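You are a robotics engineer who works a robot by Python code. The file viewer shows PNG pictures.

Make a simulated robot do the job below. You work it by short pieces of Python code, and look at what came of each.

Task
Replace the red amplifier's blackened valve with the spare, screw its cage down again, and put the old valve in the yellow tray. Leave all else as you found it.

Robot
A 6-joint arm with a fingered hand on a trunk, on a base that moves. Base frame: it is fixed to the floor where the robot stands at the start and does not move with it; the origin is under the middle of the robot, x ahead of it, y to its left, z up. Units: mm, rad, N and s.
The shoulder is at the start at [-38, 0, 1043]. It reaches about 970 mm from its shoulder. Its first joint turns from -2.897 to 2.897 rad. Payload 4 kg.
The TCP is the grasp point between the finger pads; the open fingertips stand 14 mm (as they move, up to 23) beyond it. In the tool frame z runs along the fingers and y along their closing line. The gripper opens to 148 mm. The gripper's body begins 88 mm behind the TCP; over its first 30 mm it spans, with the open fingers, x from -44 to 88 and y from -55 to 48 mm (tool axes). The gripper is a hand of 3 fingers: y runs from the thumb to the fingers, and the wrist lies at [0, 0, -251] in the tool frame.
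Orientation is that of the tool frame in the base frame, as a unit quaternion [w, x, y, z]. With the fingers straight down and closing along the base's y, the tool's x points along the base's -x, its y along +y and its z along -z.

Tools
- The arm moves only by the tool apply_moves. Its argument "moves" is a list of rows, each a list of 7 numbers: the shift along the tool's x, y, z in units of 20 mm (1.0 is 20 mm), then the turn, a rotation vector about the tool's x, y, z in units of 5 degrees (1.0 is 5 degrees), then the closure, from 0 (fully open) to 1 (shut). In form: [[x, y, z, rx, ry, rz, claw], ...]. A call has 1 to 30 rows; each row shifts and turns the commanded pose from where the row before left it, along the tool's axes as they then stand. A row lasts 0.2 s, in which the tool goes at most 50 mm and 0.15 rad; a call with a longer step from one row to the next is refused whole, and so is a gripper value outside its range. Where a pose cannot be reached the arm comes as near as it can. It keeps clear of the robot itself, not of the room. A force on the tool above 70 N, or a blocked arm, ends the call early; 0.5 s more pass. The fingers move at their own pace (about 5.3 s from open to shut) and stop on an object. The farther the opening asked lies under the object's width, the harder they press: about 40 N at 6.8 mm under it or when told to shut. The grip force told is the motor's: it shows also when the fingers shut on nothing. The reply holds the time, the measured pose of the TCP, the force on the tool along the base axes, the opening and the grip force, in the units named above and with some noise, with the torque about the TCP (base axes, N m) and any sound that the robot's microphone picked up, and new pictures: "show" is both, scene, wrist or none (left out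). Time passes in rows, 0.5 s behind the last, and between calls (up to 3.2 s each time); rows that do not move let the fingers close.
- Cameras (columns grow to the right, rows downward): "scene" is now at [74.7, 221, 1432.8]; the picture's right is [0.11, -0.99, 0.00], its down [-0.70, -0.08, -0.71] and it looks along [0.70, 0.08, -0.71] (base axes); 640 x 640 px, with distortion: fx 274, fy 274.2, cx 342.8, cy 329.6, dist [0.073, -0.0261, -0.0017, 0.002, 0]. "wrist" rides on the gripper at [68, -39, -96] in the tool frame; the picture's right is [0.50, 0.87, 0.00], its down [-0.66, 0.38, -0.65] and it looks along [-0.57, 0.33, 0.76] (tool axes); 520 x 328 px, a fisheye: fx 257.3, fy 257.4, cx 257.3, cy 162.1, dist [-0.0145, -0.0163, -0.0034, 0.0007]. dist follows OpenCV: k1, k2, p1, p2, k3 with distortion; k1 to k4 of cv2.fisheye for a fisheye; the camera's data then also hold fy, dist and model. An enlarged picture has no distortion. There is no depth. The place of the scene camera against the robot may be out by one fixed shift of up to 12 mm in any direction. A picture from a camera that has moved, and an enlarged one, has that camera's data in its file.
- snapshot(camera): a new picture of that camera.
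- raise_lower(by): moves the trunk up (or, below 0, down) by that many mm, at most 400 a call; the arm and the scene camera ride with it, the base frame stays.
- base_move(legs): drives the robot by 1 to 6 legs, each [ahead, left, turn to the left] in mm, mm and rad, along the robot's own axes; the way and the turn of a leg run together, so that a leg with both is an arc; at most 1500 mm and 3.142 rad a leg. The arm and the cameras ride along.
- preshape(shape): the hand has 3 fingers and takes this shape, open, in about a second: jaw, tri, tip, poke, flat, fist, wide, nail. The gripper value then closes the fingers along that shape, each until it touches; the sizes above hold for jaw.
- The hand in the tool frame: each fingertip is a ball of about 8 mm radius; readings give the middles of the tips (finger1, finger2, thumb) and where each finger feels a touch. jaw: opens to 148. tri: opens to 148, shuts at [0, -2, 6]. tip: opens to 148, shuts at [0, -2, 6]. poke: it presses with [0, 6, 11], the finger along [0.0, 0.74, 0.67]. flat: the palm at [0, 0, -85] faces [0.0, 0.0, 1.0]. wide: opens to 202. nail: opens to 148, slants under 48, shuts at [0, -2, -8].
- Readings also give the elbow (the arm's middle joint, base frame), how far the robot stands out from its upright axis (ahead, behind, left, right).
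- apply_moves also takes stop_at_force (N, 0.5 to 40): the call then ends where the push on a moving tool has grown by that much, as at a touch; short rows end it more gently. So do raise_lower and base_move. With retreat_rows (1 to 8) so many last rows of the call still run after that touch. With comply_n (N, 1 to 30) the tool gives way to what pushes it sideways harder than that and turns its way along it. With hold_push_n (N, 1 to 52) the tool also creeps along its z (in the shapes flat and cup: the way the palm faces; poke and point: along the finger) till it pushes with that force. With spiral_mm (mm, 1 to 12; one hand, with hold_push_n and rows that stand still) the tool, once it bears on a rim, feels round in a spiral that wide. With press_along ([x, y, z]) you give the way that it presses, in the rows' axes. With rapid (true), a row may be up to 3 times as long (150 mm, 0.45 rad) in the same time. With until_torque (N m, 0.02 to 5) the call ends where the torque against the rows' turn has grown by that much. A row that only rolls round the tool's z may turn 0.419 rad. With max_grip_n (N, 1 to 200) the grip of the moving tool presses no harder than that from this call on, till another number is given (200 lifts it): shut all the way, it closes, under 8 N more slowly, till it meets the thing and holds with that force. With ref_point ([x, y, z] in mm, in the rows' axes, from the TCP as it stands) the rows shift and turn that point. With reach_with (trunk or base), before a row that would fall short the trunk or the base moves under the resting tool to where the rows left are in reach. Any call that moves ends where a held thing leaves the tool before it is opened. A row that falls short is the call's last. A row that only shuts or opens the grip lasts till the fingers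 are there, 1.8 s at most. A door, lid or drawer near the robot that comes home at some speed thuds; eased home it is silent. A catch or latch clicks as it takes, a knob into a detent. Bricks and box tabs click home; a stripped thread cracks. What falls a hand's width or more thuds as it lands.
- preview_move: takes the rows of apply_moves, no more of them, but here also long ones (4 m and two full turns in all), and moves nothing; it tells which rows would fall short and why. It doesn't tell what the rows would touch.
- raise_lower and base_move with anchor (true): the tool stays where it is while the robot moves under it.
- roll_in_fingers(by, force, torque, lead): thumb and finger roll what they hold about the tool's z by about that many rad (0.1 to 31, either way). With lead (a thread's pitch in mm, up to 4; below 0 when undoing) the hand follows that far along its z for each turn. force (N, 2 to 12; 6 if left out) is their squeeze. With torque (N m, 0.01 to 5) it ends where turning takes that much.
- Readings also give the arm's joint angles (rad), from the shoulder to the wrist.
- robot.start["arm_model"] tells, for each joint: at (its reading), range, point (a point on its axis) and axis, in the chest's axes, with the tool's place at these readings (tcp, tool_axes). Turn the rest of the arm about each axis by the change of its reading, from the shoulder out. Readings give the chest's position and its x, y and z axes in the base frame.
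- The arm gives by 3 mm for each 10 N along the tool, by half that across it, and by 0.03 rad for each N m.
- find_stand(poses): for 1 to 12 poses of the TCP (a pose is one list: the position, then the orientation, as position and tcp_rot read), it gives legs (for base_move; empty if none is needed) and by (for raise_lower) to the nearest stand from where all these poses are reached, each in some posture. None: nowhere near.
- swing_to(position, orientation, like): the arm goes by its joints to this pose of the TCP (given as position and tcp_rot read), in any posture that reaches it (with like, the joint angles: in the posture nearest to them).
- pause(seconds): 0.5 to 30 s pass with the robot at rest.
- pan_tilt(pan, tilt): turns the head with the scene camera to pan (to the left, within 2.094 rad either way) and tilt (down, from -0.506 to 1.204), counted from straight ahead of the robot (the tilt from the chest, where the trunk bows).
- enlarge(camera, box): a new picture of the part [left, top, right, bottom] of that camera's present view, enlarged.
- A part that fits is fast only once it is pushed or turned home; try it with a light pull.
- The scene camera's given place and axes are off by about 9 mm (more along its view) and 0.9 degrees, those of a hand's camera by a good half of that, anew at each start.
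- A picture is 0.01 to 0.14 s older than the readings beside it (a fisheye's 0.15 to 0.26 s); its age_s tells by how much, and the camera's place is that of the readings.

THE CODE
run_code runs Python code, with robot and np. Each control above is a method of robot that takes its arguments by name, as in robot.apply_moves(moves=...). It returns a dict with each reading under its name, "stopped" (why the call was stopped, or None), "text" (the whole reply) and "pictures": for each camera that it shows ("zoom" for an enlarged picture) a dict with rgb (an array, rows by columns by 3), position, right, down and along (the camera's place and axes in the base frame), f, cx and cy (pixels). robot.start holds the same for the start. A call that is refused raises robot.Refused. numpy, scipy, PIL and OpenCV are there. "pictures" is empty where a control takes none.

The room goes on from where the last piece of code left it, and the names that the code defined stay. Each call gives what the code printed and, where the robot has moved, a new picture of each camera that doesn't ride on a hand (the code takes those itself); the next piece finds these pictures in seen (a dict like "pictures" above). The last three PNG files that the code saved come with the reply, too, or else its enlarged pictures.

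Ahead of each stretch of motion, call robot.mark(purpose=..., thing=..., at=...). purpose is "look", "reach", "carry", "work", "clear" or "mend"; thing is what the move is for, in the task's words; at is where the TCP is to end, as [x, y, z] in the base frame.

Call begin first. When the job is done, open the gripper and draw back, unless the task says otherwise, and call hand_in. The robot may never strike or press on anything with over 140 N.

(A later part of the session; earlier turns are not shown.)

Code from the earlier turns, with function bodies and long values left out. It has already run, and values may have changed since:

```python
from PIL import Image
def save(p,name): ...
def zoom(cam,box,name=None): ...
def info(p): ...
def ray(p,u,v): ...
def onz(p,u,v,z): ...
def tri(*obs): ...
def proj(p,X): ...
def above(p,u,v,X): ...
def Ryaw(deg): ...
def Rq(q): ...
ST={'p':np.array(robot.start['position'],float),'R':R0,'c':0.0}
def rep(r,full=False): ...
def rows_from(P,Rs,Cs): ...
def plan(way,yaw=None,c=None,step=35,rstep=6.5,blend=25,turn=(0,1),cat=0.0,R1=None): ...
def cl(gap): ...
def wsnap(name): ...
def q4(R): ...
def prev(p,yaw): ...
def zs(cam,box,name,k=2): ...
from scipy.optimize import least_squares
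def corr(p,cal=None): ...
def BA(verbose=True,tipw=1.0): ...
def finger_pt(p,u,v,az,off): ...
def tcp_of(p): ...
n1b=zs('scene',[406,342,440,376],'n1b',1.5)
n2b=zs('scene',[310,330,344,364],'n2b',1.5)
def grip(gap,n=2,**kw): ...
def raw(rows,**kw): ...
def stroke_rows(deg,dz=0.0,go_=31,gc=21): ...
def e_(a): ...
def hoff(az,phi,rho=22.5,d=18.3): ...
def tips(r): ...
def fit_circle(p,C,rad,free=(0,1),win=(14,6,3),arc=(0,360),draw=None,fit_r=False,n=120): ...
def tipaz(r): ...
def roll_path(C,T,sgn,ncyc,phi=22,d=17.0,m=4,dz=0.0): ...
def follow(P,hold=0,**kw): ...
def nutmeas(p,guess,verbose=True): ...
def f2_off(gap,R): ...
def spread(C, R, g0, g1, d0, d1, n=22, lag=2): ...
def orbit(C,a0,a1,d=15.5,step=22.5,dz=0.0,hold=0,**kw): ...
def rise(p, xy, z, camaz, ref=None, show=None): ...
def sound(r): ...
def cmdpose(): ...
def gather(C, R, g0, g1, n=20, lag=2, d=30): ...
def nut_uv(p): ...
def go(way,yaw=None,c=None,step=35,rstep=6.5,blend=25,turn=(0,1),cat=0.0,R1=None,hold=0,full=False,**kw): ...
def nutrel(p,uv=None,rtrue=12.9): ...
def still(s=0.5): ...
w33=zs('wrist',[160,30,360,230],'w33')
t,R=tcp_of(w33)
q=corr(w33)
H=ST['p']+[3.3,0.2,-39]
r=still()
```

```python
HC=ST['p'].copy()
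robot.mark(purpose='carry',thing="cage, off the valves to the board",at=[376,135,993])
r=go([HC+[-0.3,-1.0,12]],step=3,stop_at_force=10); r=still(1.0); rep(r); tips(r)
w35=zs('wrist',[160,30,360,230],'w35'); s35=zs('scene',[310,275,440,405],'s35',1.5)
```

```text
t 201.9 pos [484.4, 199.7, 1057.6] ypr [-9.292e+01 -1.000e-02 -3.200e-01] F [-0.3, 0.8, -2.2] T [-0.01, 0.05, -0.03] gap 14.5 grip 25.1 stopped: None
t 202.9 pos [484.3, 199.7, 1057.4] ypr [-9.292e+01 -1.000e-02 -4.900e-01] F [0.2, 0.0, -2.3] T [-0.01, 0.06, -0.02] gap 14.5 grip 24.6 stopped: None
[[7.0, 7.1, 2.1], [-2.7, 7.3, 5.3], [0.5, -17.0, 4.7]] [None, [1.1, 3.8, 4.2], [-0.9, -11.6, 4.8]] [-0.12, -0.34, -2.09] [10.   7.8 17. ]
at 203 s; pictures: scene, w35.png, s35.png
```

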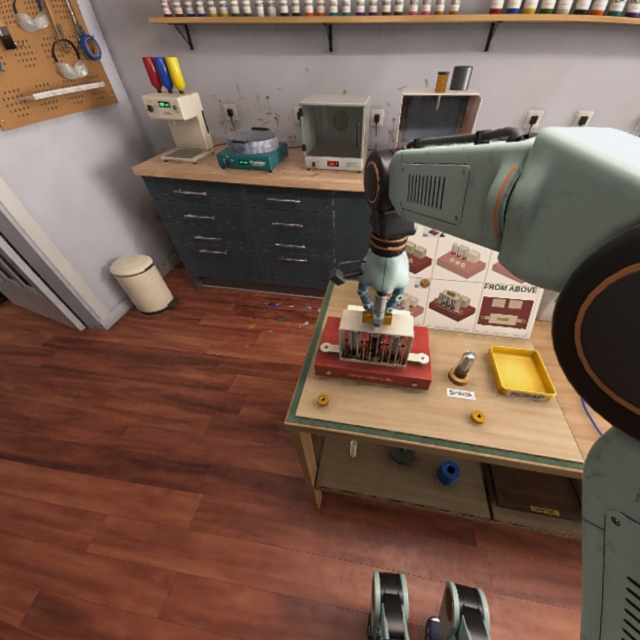

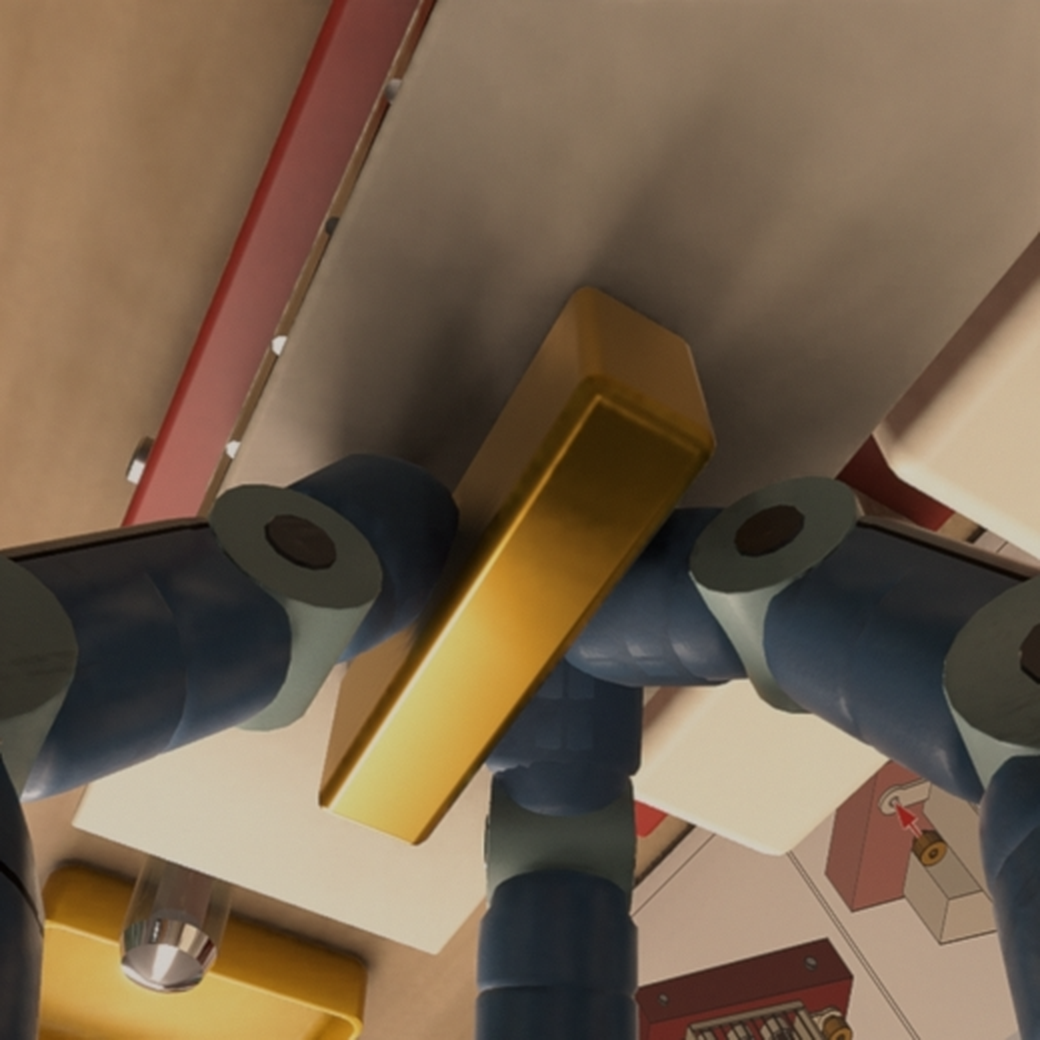

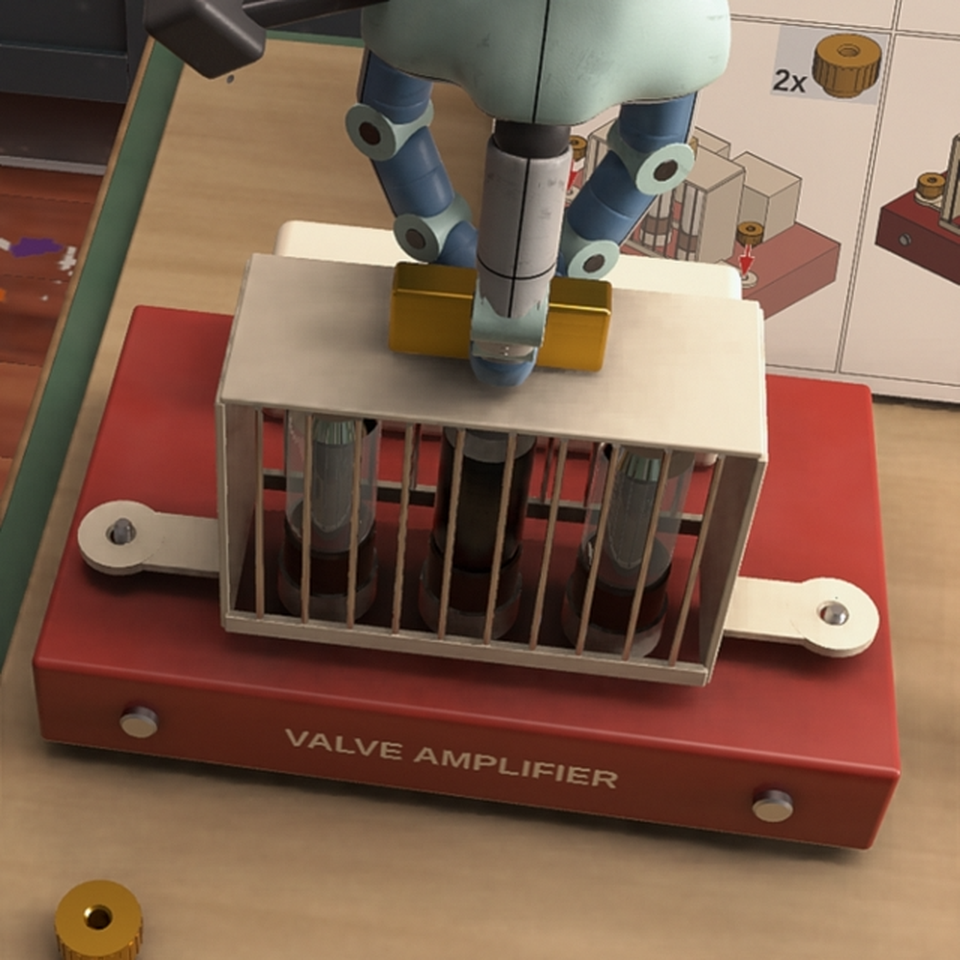

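```python
HC1=ST['p'].copy()
P,Rs,Cs=plan([HC1+[0,0,105]],step=20); print(robot.preview_move(moves=rows_from(P,Rs,Cs))['text'])
r=go([HC1+[0,0,105]],step=20,stop_at_force=5); r=still(); rep(r); tips(r); print(r['chest position'])
w36=zs('wrist',[160,30,360,230],'w36'); s36=zs('scene',[300,250,460,410],'s36',1.5)
```

```text
every row is in reach
fingertips at the last pose, as now bent (base frame): [[491.0, 206.0, 1159.0], [490.0, 196.0, 1156.0], [467.0, 200.0, 1156.0]]
t 207.6 pos [484.4, 198.9, 1161.9] ypr [-9.292e+01 -1.000e-02 -3.200e-01] F [0.5, -0.1, -1.9] T [-0.01, 0.0, -0.02] gap 14.5 grip 25.0 stopped: None
t 208.1 pos [484.4, 199.0, 1161.6] ypr [-9.292e+01 -1.000e-02 -4.900e-01] F [-1.0, -0.3, -2.8] T [-0.01, -0.01, -0.03] gap 14.4 grip 24.8 stopped: None
[[7.0, 7.1, 2.1], [-2.7, 7.3, 5.3], [0.5, -17.0, 4.7]] [None, [-0.6, 3.6, 5.0], [-0.2, -12.9, 4.6]] [0.17, 0.31, -2.11] [10.   7.8 17. ]
[-67.1, 0.7, 1047.1]
at 208 s; pictures: scene, w36.png, s36.png
```

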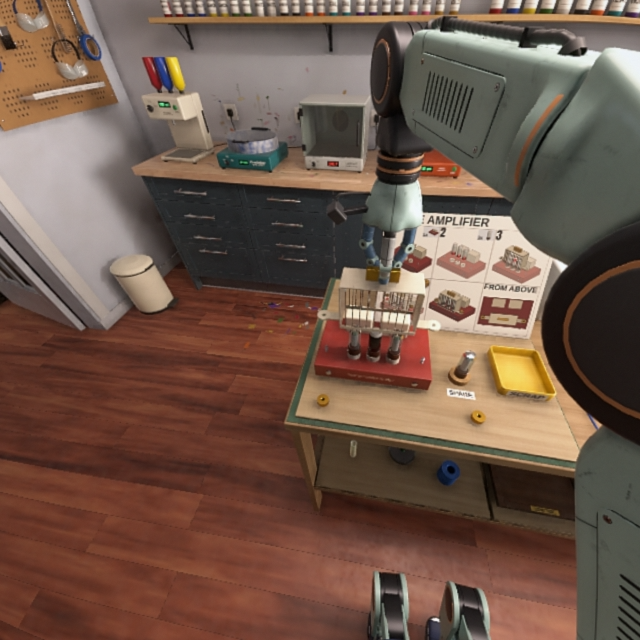

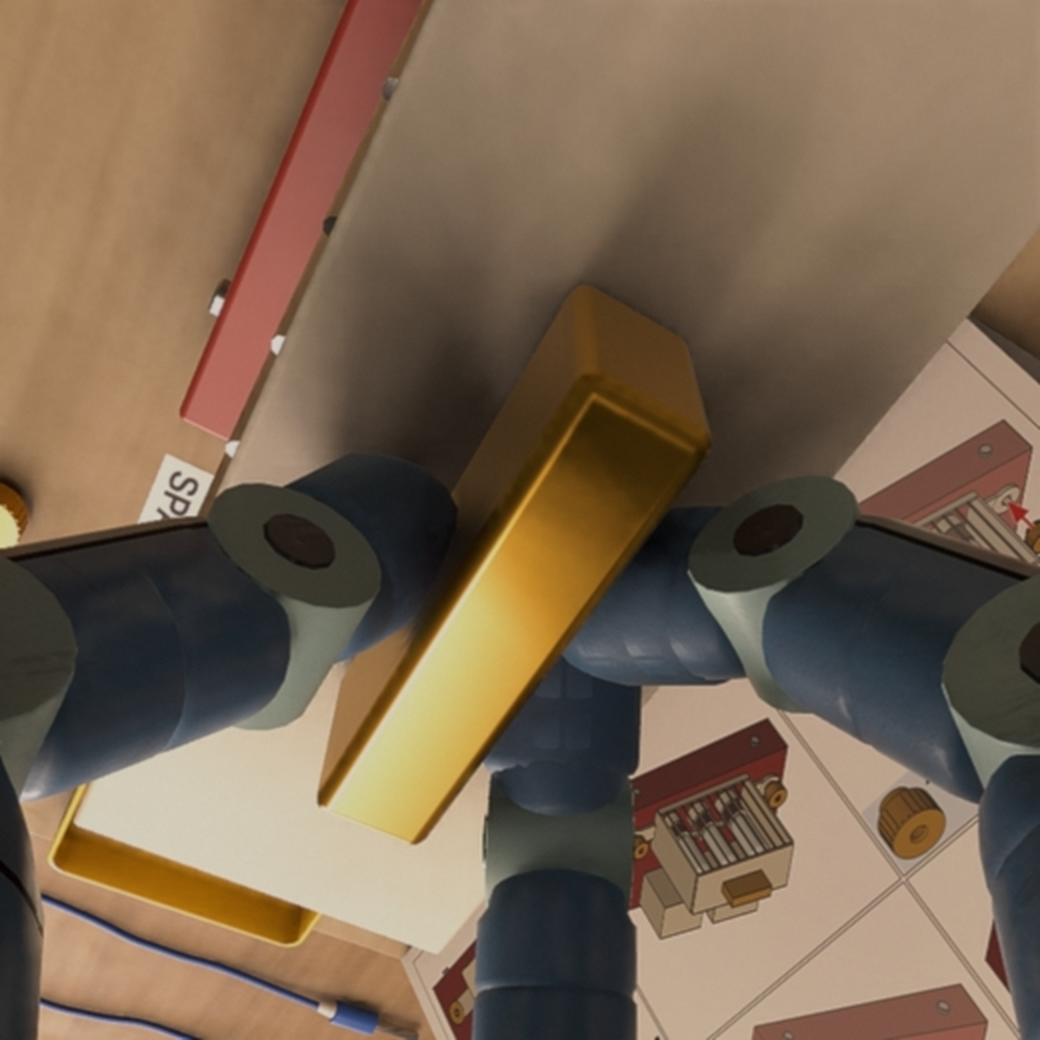

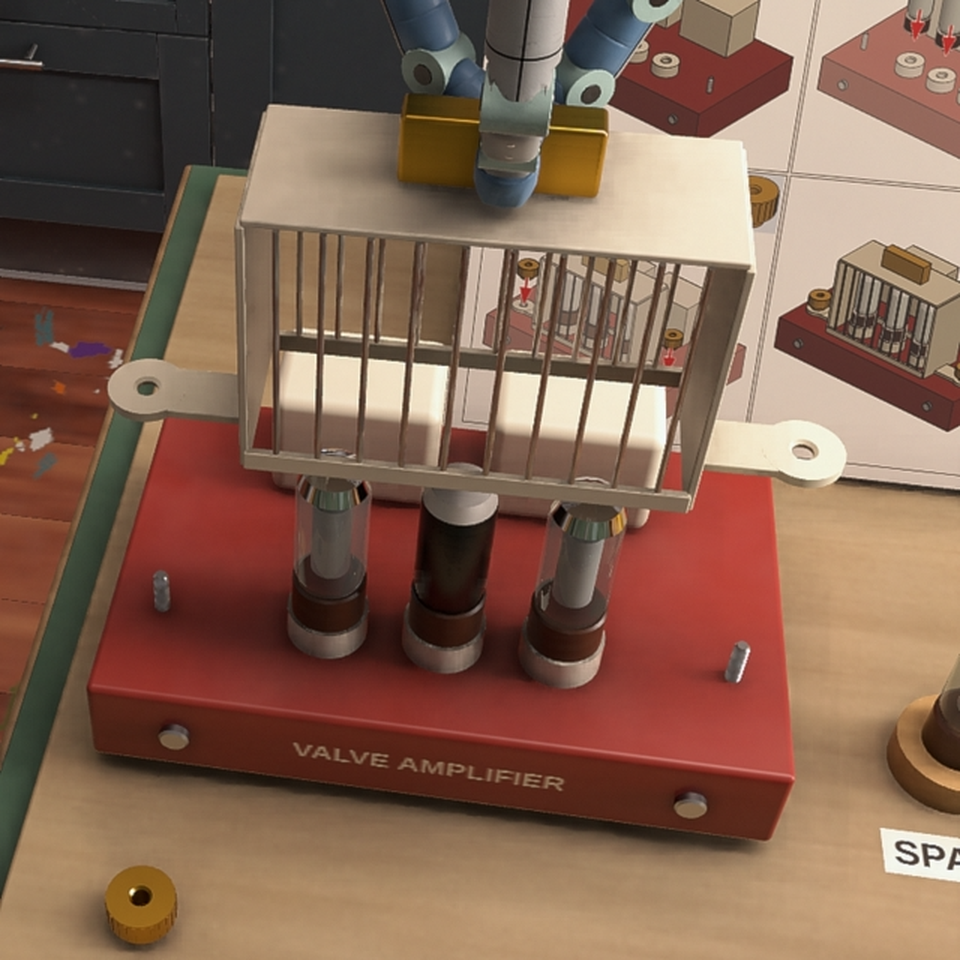

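```python
q=corr(s36); VM=np.array([477.7,200.4,924])
top=above(q,462,476,VM); print('valve top',top,'cage front bottom',above(q,465,492,np.array([447,202,0.])))
assert top[2]<1030
r=go([[400,185,1164],[377,137,1130],[377,137,1000]],step=32,blend=35)
r=go([[377,137,988]],step=1.5,stop_at_force=3); r=still(); rep(r); tips(r)
w37=zs('wrist',[160,30,360,230],'w37'); s37=zs('scene',[300,290,480,470],'s37',1.5)
```

```text
valve top [ 477.7804949   201.63482272 1017.51192047] cage front bottom [ 446.99740786  201.96273062 1041.42272409]
t 210.5 pos [379.4, 136.6, 998.2] ypr [-9.292e+01 -1.000e-02 -4.900e-01] F [0.7, 0.0, -2.7] T [0.0, 0.0, 0.0] gap 14.4 grip 24.9 stopped: None
t 212.5 pos [379.7, 137.4, 993.4] ypr [-9.292e+01 -1.000e-02 -4.900e-01] F [-0.2, -0.1, -1.8] T [0.01, -0.01, 0.03] gap 14.4 grip 25.3 stopped: stopped in row 8: the force on the tool changed by as much as was asked; the commanded pose now lies on the row's line, as far along as the tool got
now at [377.  137.  992.7] read [376.5 136.1 992.7]
t 213.0 pos [379.7, 137.4, 993.5] ypr [-9.292e+01 -1.000e-02 -4.900e-01] F [0.3, 0.3, -2.7] T [0.0, -0.02, 0.02] gap 14.4 grip 25.0 stopped: None
[[7.0, 7.1, 2.1], [-3.4, 6.0, 4.9], [0.5, -17.0, 4.7]] [None, [-0.9, 3.6, 5.3], [-0.5, -13.0, 5.1]] [-0.05, 0.03, -2.26] [10.   6.9 17. ]
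at 213 s; pictures: scene, w37.png, s37.png
```

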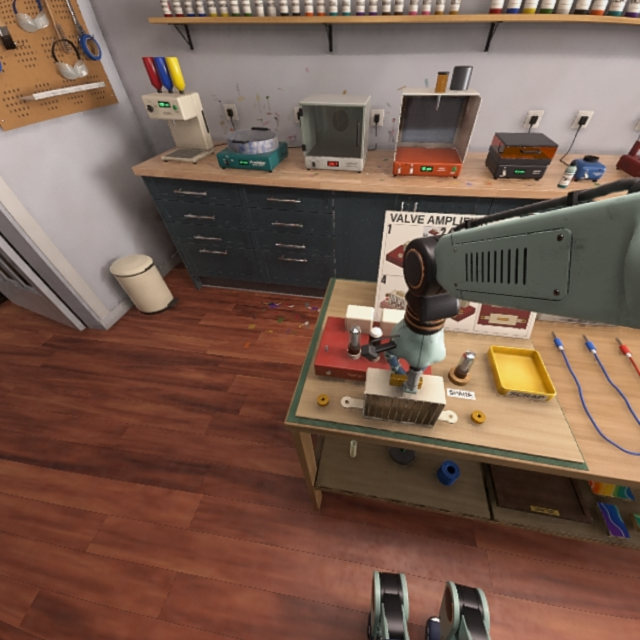

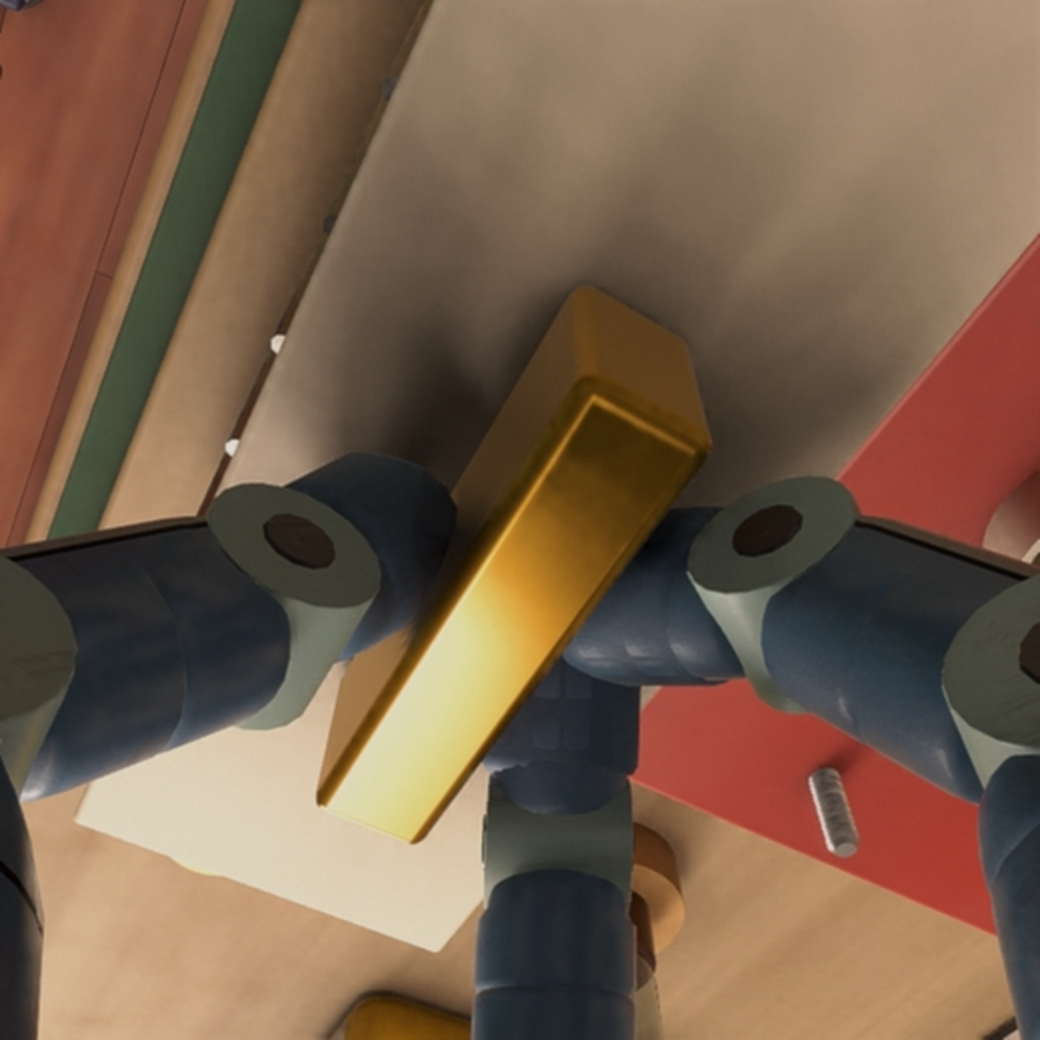

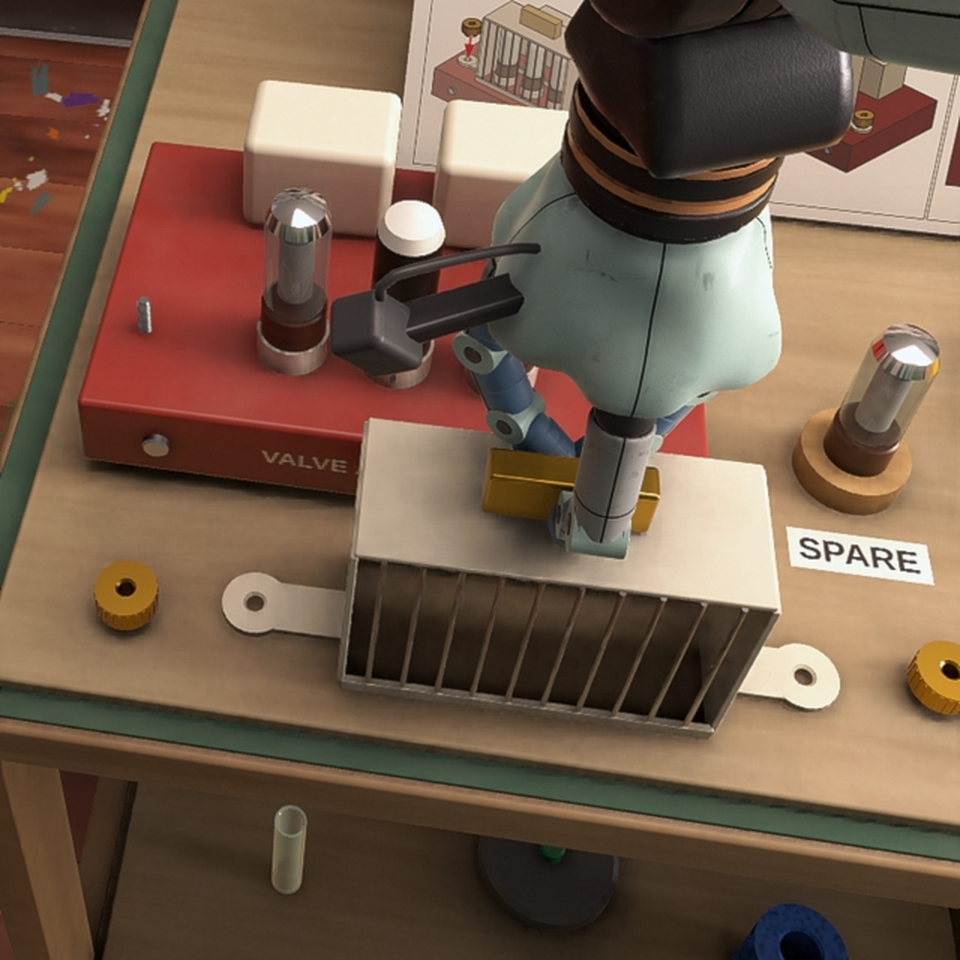

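```python
r=go([ST['p']+[0,0,-1.3]],hold=2); print(r.get('mean force')); PARK_C=ST['p'].copy()
robot.mark(purpose='clear',thing="cage",at=[377,137,1050])
r=grip(46,2); rep(r); tips(r); sound(r)
robot.mark(purpose='reach',thing="blackened valve",at=[478,201,1006])
r=go([[377,137,1062],[477.7,200.6,1058]],None,cl(42),step=32,blend=35,cat=0.5); r=still(); rep(r); tips(r)
w38=zs('wrist',[160,10,360,210],'w38'); s38=zs('scene',[335,295,415,375],'s38',1.5); s38b=zs('scene',[440,342,490,392],'s38b',1.5)
```

```text
t 213.7 pos [380.1, 137.4, 993.2] ypr [-9.292e+01 -1.000e-02 -3.200e-01] F [0.8, -0.3, 2.3] T [0.01, 0.02, -0.01] gap 14.4 grip 24.8 stopped: None
[1.31, 0.1, 1.5]
t 215.2 pos [379.1, 137.1, 991.4] ypr [-9.292e+01 -1.000e-02 -3.200e-01] F [0.2, 0.3, 2.9] T [0.01, -0.04, -0.01] gap 46.9 grip 0.1 stopped: None
[[27.3, 16.3, 5.5], [-26.7, 15.8, 6.5], [0.1, -30.5, 5.7]] [[25.4, 15.1, 14.9], [-24.2, 17.0, 14.1], None] [0.3, 0.07, 1.05] [31.8 31.  30.5]
t 217.3 pos [480.7, 197.5, 1057.3] ypr [-9.292e+01 -1.000e-02 -4.900e-01] F [0.2, -0.1, -0.5] T [0.0, -0.02, -0.02] gap 40.6 grip 0.0 stopped: None
t 217.8 pos [480.7, 197.8, 1057.4] ypr [-9.292e+01 -1.000e-02 -4.900e-01] F [0.5, -0.1, 0.4] T [0.0, -0.01, 0.01] gap 40.6 grip 0.0 stopped: None
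[[24.8, 13.5, 6.0], [-24.2, 14.5, 5.3], [-0.2, -28.7, 6.5]] None [0.21, 0.2, -0.12] [28.2 28.2 28.7]
at 218 s; pictures: scene, w38.png, s38.png, s38b.png
```

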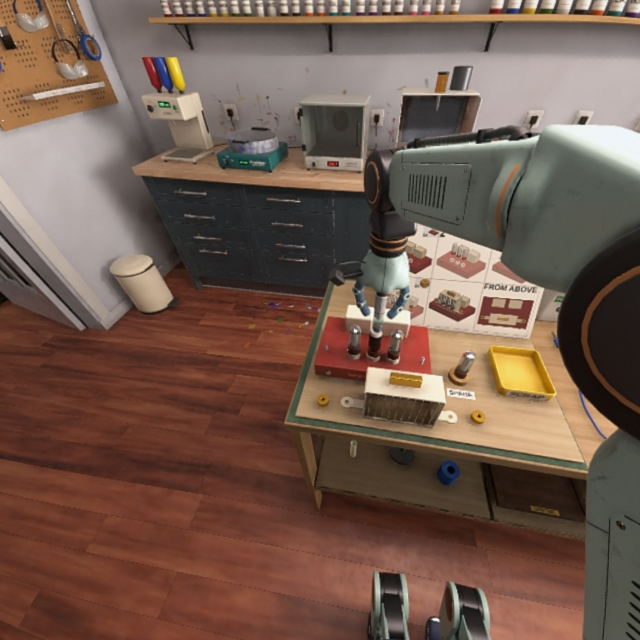

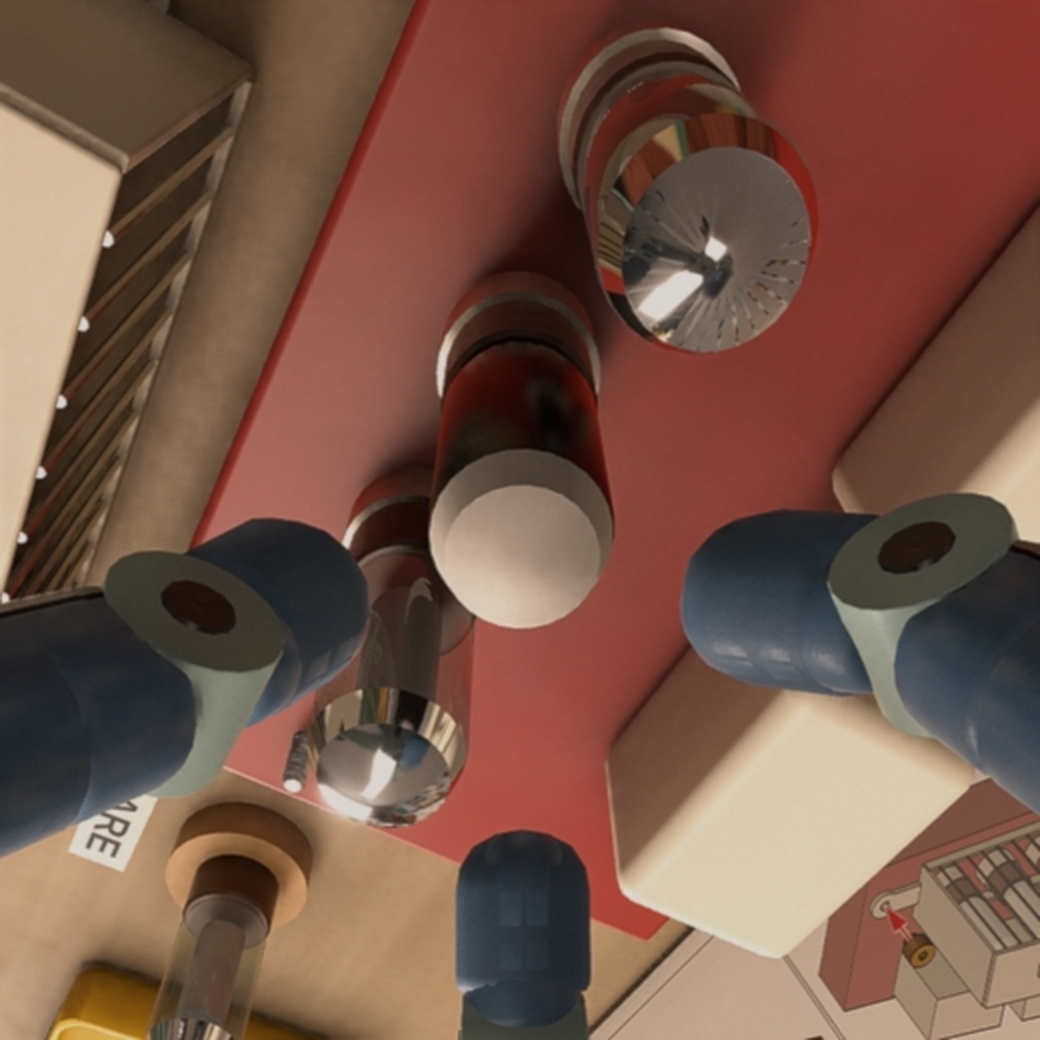

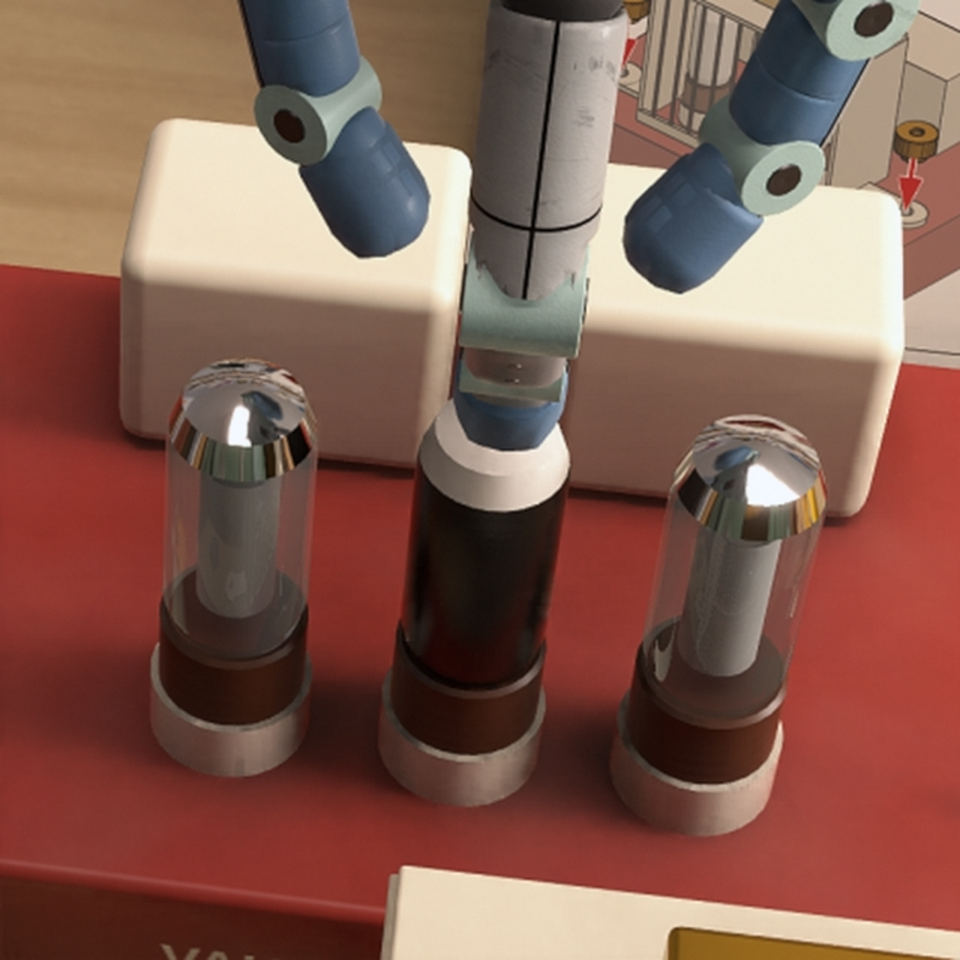

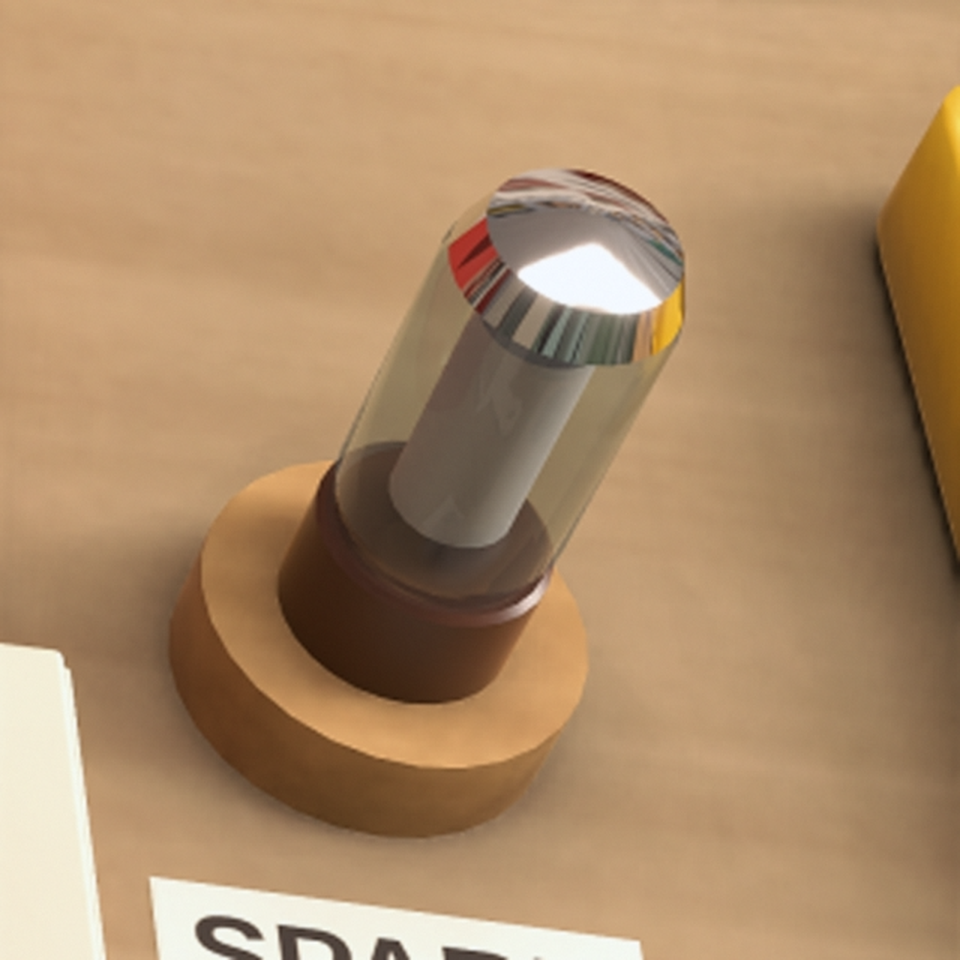

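```python
q=corr(s38)
def circ(q,pts,z):
    A=np.array([onz(q,u,v,z) for u,v in pts]); s=least_squares(lambda x:np.linalg.norm(A[:,:2]-x[:2],axis=1)-x[2],np.r_[A.mean(0)[:2],12]); return np.r_[s.x[:2],z],s.x[2]
im=s38['rgb'].copy(); SO=[]
for u,v in [(228,716),(459,747),(691,777)]:
    C,rr,ok=fit_circle(s38,onz(q,u,v,924),16,win=(10,5,3),arc=(95,265),fit_r=True,draw=im); SO.append(C); print(C.round(1),round(rr,2),ok)
C=SO[0]
for nm,(u,v),rr in [('socket top',(230,733),16),('base top',(233,668),14.8),('shoulder',(240,481),13.4),('cap ring',(243,446),11)]:
    print(nm,above(q,u,v,C-[rr,0,0]).round(1))
for z,rr in [(1013,11),(1005,13.5)]:
    print(fit_circle(s38,[C[0],C[1],z],rr,free=(1,2),win=(10,5,3),fit_r=True,draw=im,arc=(0,360) if rr==11 else (95,265)))
Image.fromarray(im).save('a.png')
im=w38['rgb'].copy(); t=tcp_of(w38)[0]; print('tcp',t,ST['p'],cmdpose())
print(fit_circle(w38,onz(corr(w38),522,556,1013),11,win=(8,4,3),fit_r=True,draw=im))
print(fit_circle(w38,onz(corr(w38),716,249,1013),11,win=(8,4,3),fit_r=True,draw=im))
print('stud',onz(corr(w38),293,785,943.9))
Image.fromarray(im).save('b.png')
```

```text
[479.  246.7 924. ] 15.89 1.0
[477.1 200.8 924. ] 15.94 0.9833333333333333
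[475.3 154.9 924. ] 15.97 0.9166666666666666
socket top [463.1 245.6 938. ]
base top [464.3 245.7 956.2]
shoulder [ 465.6  246.3 1007. ]
cap ring [ 468.1  246.2 1013.6]
(array([ 479.02865932,  246.98866829, 1013.68261369]), np.float64(11.211970965578493), 0.675)
(array([ 479.02865932,  247.01926647, 1006.37446319]), np.float64(12.922874020703176), 0.7416666666666667)
tcp [ 479.9387225   200.09563914 1057.90100782] [ 477.7  200.6 1058. ] [ 480.22603543  199.85463767 1057.6       ]
(array([ 479.61162077,  200.79198326, 1013.        ]), np.float64(11.326192654051473), 0.825)
(array([ 482.04181661,  247.07132586, 1013.        ]), np.float64(11.351696907977114), 0.8916666666666667)
stud [473.67990381  89.53572645 943.9       ]
at 218 s; pictures: scene, a.png, b.png
```

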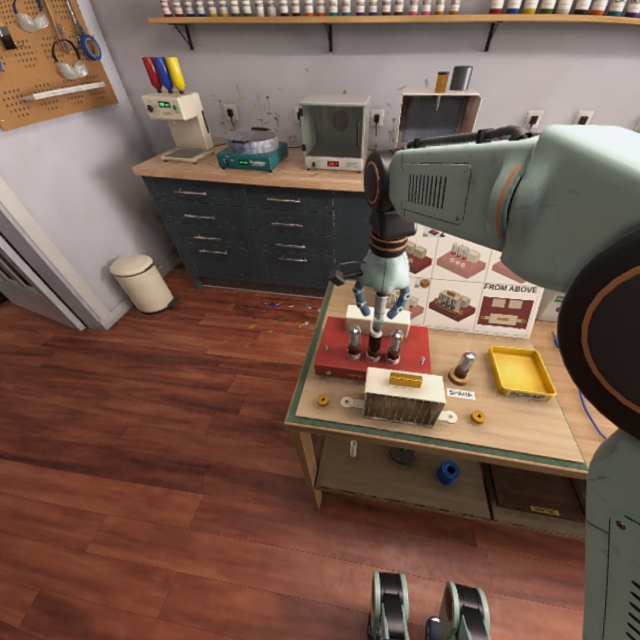

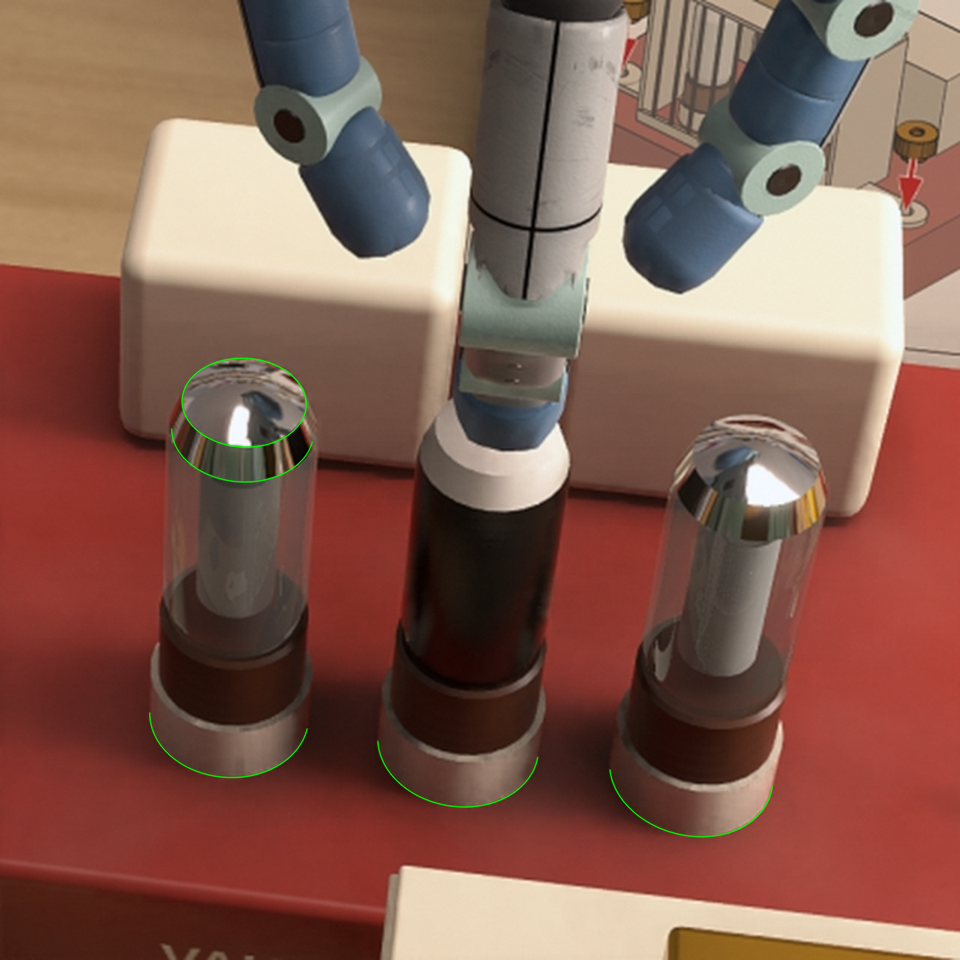

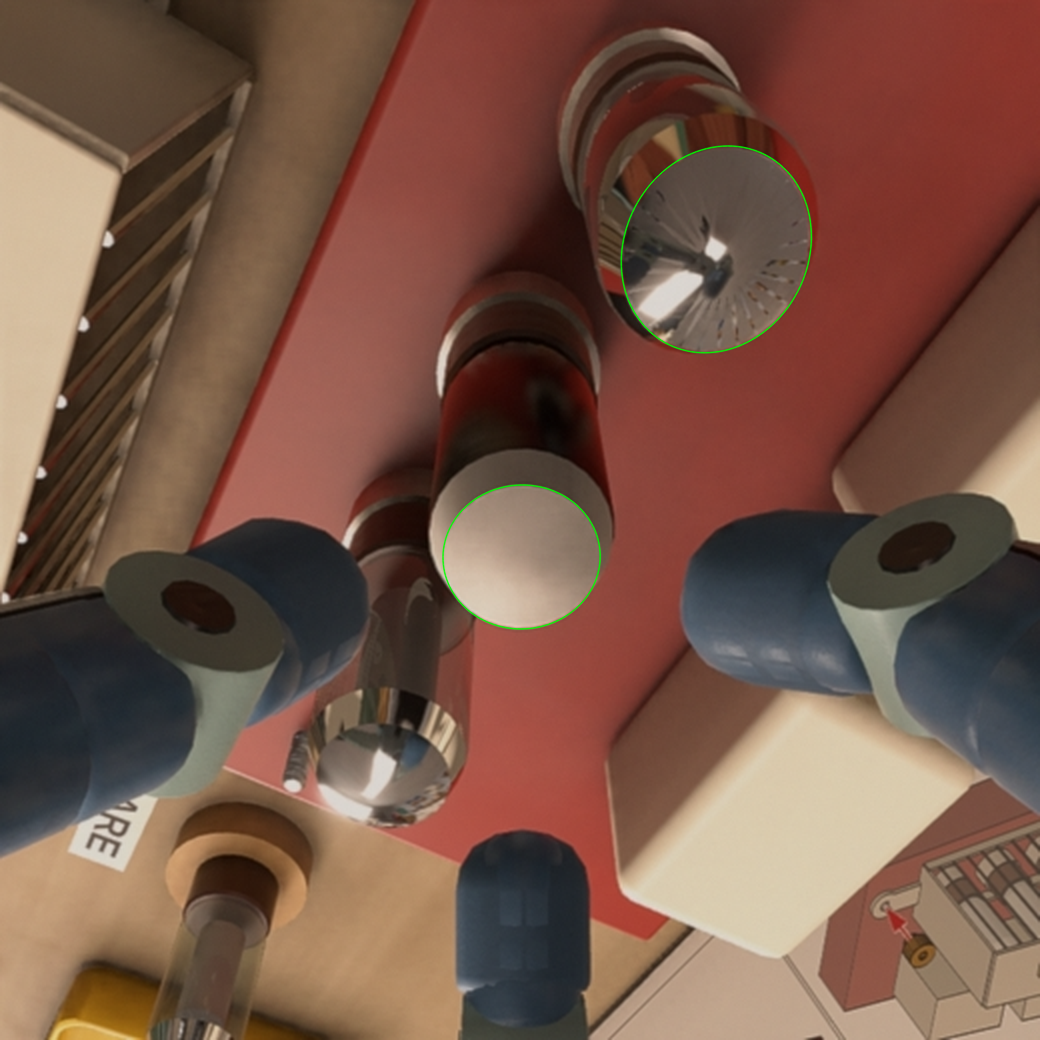

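```python
def caprel(p,uv,z=None,draw=None):
    q=corr(p); t,R=tcp_of(p); z=t[2]+11.6 if z is None else z; best=None
    for r0 in (10.8,11.3,11.8):
        N,rn,ok=fit_circle(p,onz(q,*uv,z),r0,win=(12,6,3),fit_r=True)
        if best is None or ok>best[2]: best=(N,rn,ok)
    N,rn,ok=best
    if draw: im=p['rgb'].copy(); fit_circle(p,N,rn,win=(2,),draw=im); Image.fromarray(im).save(draw)
    o=np.array(q['position']); N2=o+(N-o)*11.28/rn
    print('cap - tcp: by z',(N-t).round(2),'by size',(N2-t).round(2),'fit',round(ok,2)); return N-t,N2-t
VG=np.array([477.1,201.7,1002.0])
r=go([VG],None,cl(37),step=18,stop_at_force=5); tips(r)
if not r['stopped']:
    r=grip(20,3,max_grip_n=20); r=still(); rep(r); tips(r); print(cmdpose()-ST['p'])
w39=zs('wrist',[190,70,330,210],'w39'); s39=zs('scene',[335,295,415,375],'s39',1.5)
```

```text
t 220.5 pos [480.2, 201.0, 1001.2] ypr [-9.292e+01 -1.000e-02 -3.200e-01] F [-0.3, 0.0, 0.4] T [0.0, -0.03, -0.02] gap 37.1 grip 0.1 stopped: None
[[23.3, 13.8, 6.0], [-23.4, 12.9, 5.8], [0.1, -26.1, 5.3]] None None [27.1 26.7 26.1]
t 222.9 pos [481.5, 200.2, 1000.0] ypr [-9.292e+01 -1.000e-02 -4.900e-01] F [-1.1, 0.2, -2.2] T [0.0, 0.01, -0.03] gap 27.1 grip 19.9 stopped: None
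[[15.6, 10.6, 4.3], [-17.8, 8.6, 5.4], [-0.7, -18.9, 5.0]] [[13.1, 7.1, 3.3], [-11.6, 6.8, 5.4], [0.3, -14.1, 5.2]] [-0.23, -0.45, -2.33] [18.9 19.8 18.9]
[ 1.85072847  0.27057548 -0.1       ]
at 223 s; pictures: scene, w39.png, s39.png
```

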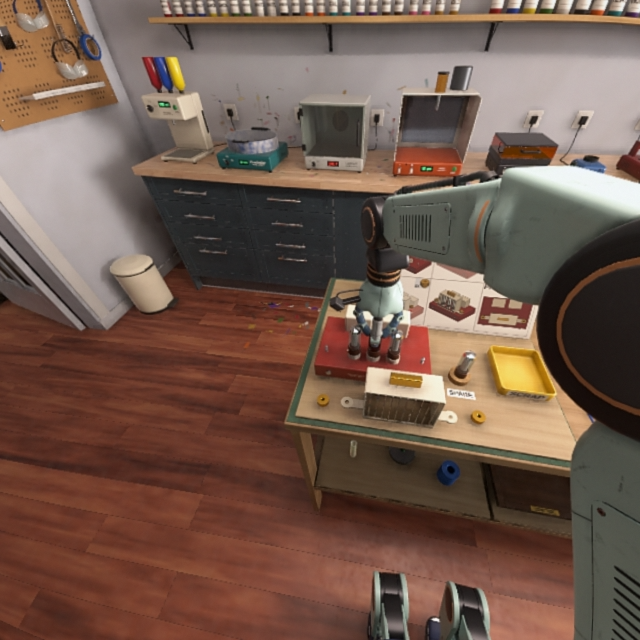

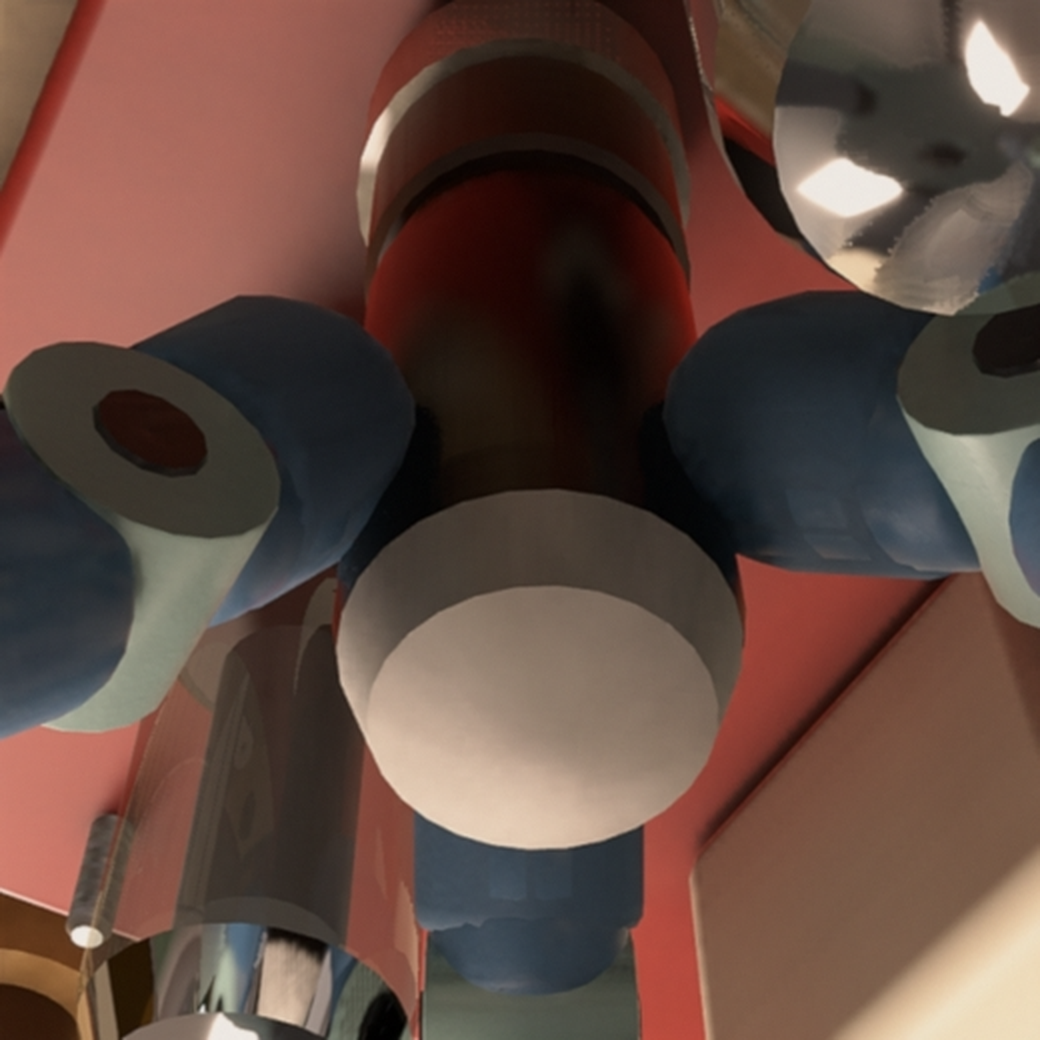

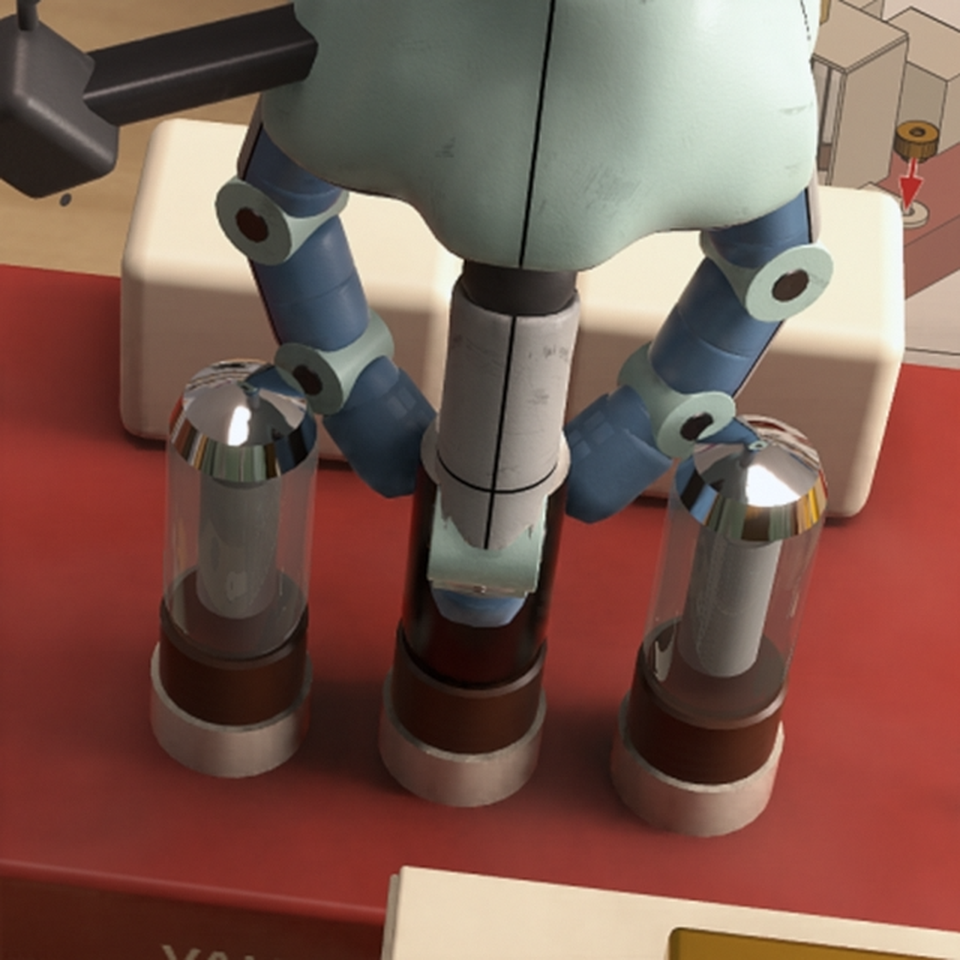

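```python
capO=caprel(w39,(542,722)); print(tcp_of(w39)[0])
w39b=zs('wrist',[200,40,320,160],'w39b')
robot.mark(purpose='work',thing="pull the blackened valve out of its socket",at=[478,201,1030])
r=go([VG+[0,0,5]],step=2,hold=2); tips(r)
r=go([VG+[0,0,28]],step=4,stop_at_force=25); r=still(); rep(r); tips(r)
w40=zs('wrist',[190,70,330,210],'w40'); w40b=zs('wrist',[200,20,320,140],'w40b'); s40=zs('scene',[335,295,415,375],'s40',1.5)
```

```text
cap - tcp: by z [ 1.26 -1.37 11.6 ] by size [ 1.09 -1.06 12.01] fit 0.84
[ 478.98358773  200.68280572 1001.15440682]
t 224.4 pos [480.1, 200.4, 1003.9] ypr [-9.292e+01 -1.000e-02 -4.900e-01] F [0.5, -0.2, -9.9] T [0.04, 0.02, -0.01] gap 27.1 grip 19.9 stopped: None
[[16.1, 9.4, 5.3], [-17.8, 8.6, 5.4], [-0.7, -18.9, 5.0]] [[12.2, 7.1, 4.6], [-12.0, 6.9, 4.4], [-0.1, -14.4, 5.1]] [-0.42, -0.16, -10.11] [18.6 19.8 18.9]
t 227.2 pos [480.0, 200.7, 1028.9] ypr [-9.292e+01 -1.000e-02 -4.900e-01] F [0.4, 0.1, -0.4] T [0.03, 0.0, -0.02] gap 27.2 grip 19.9 stopped: None
SOUND ['heard: pop']
t 227.7 pos [480.0, 200.6, 1028.9] ypr [-9.292e+01 -1.000e-02 -4.900e-01] F [0.4, -0.4, -0.9] T [0.01, 0.02, 0.01] gap 27.2 grip 20.0 stopped: None
[[16.3, 9.9, 4.2], [-17.2, 10.5, 4.2], [-0.8, -18.5, 4.7]] [[12.5, 7.2, 4.0], [-11.9, 7.8, 5.3], [0.9, -13.8, 5.3]] [0.09, 0.24, -0.23] [19.1 20.2 18.5]
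at 228 s; pictures: scene, w40.png, w40b.png, s40.png
```

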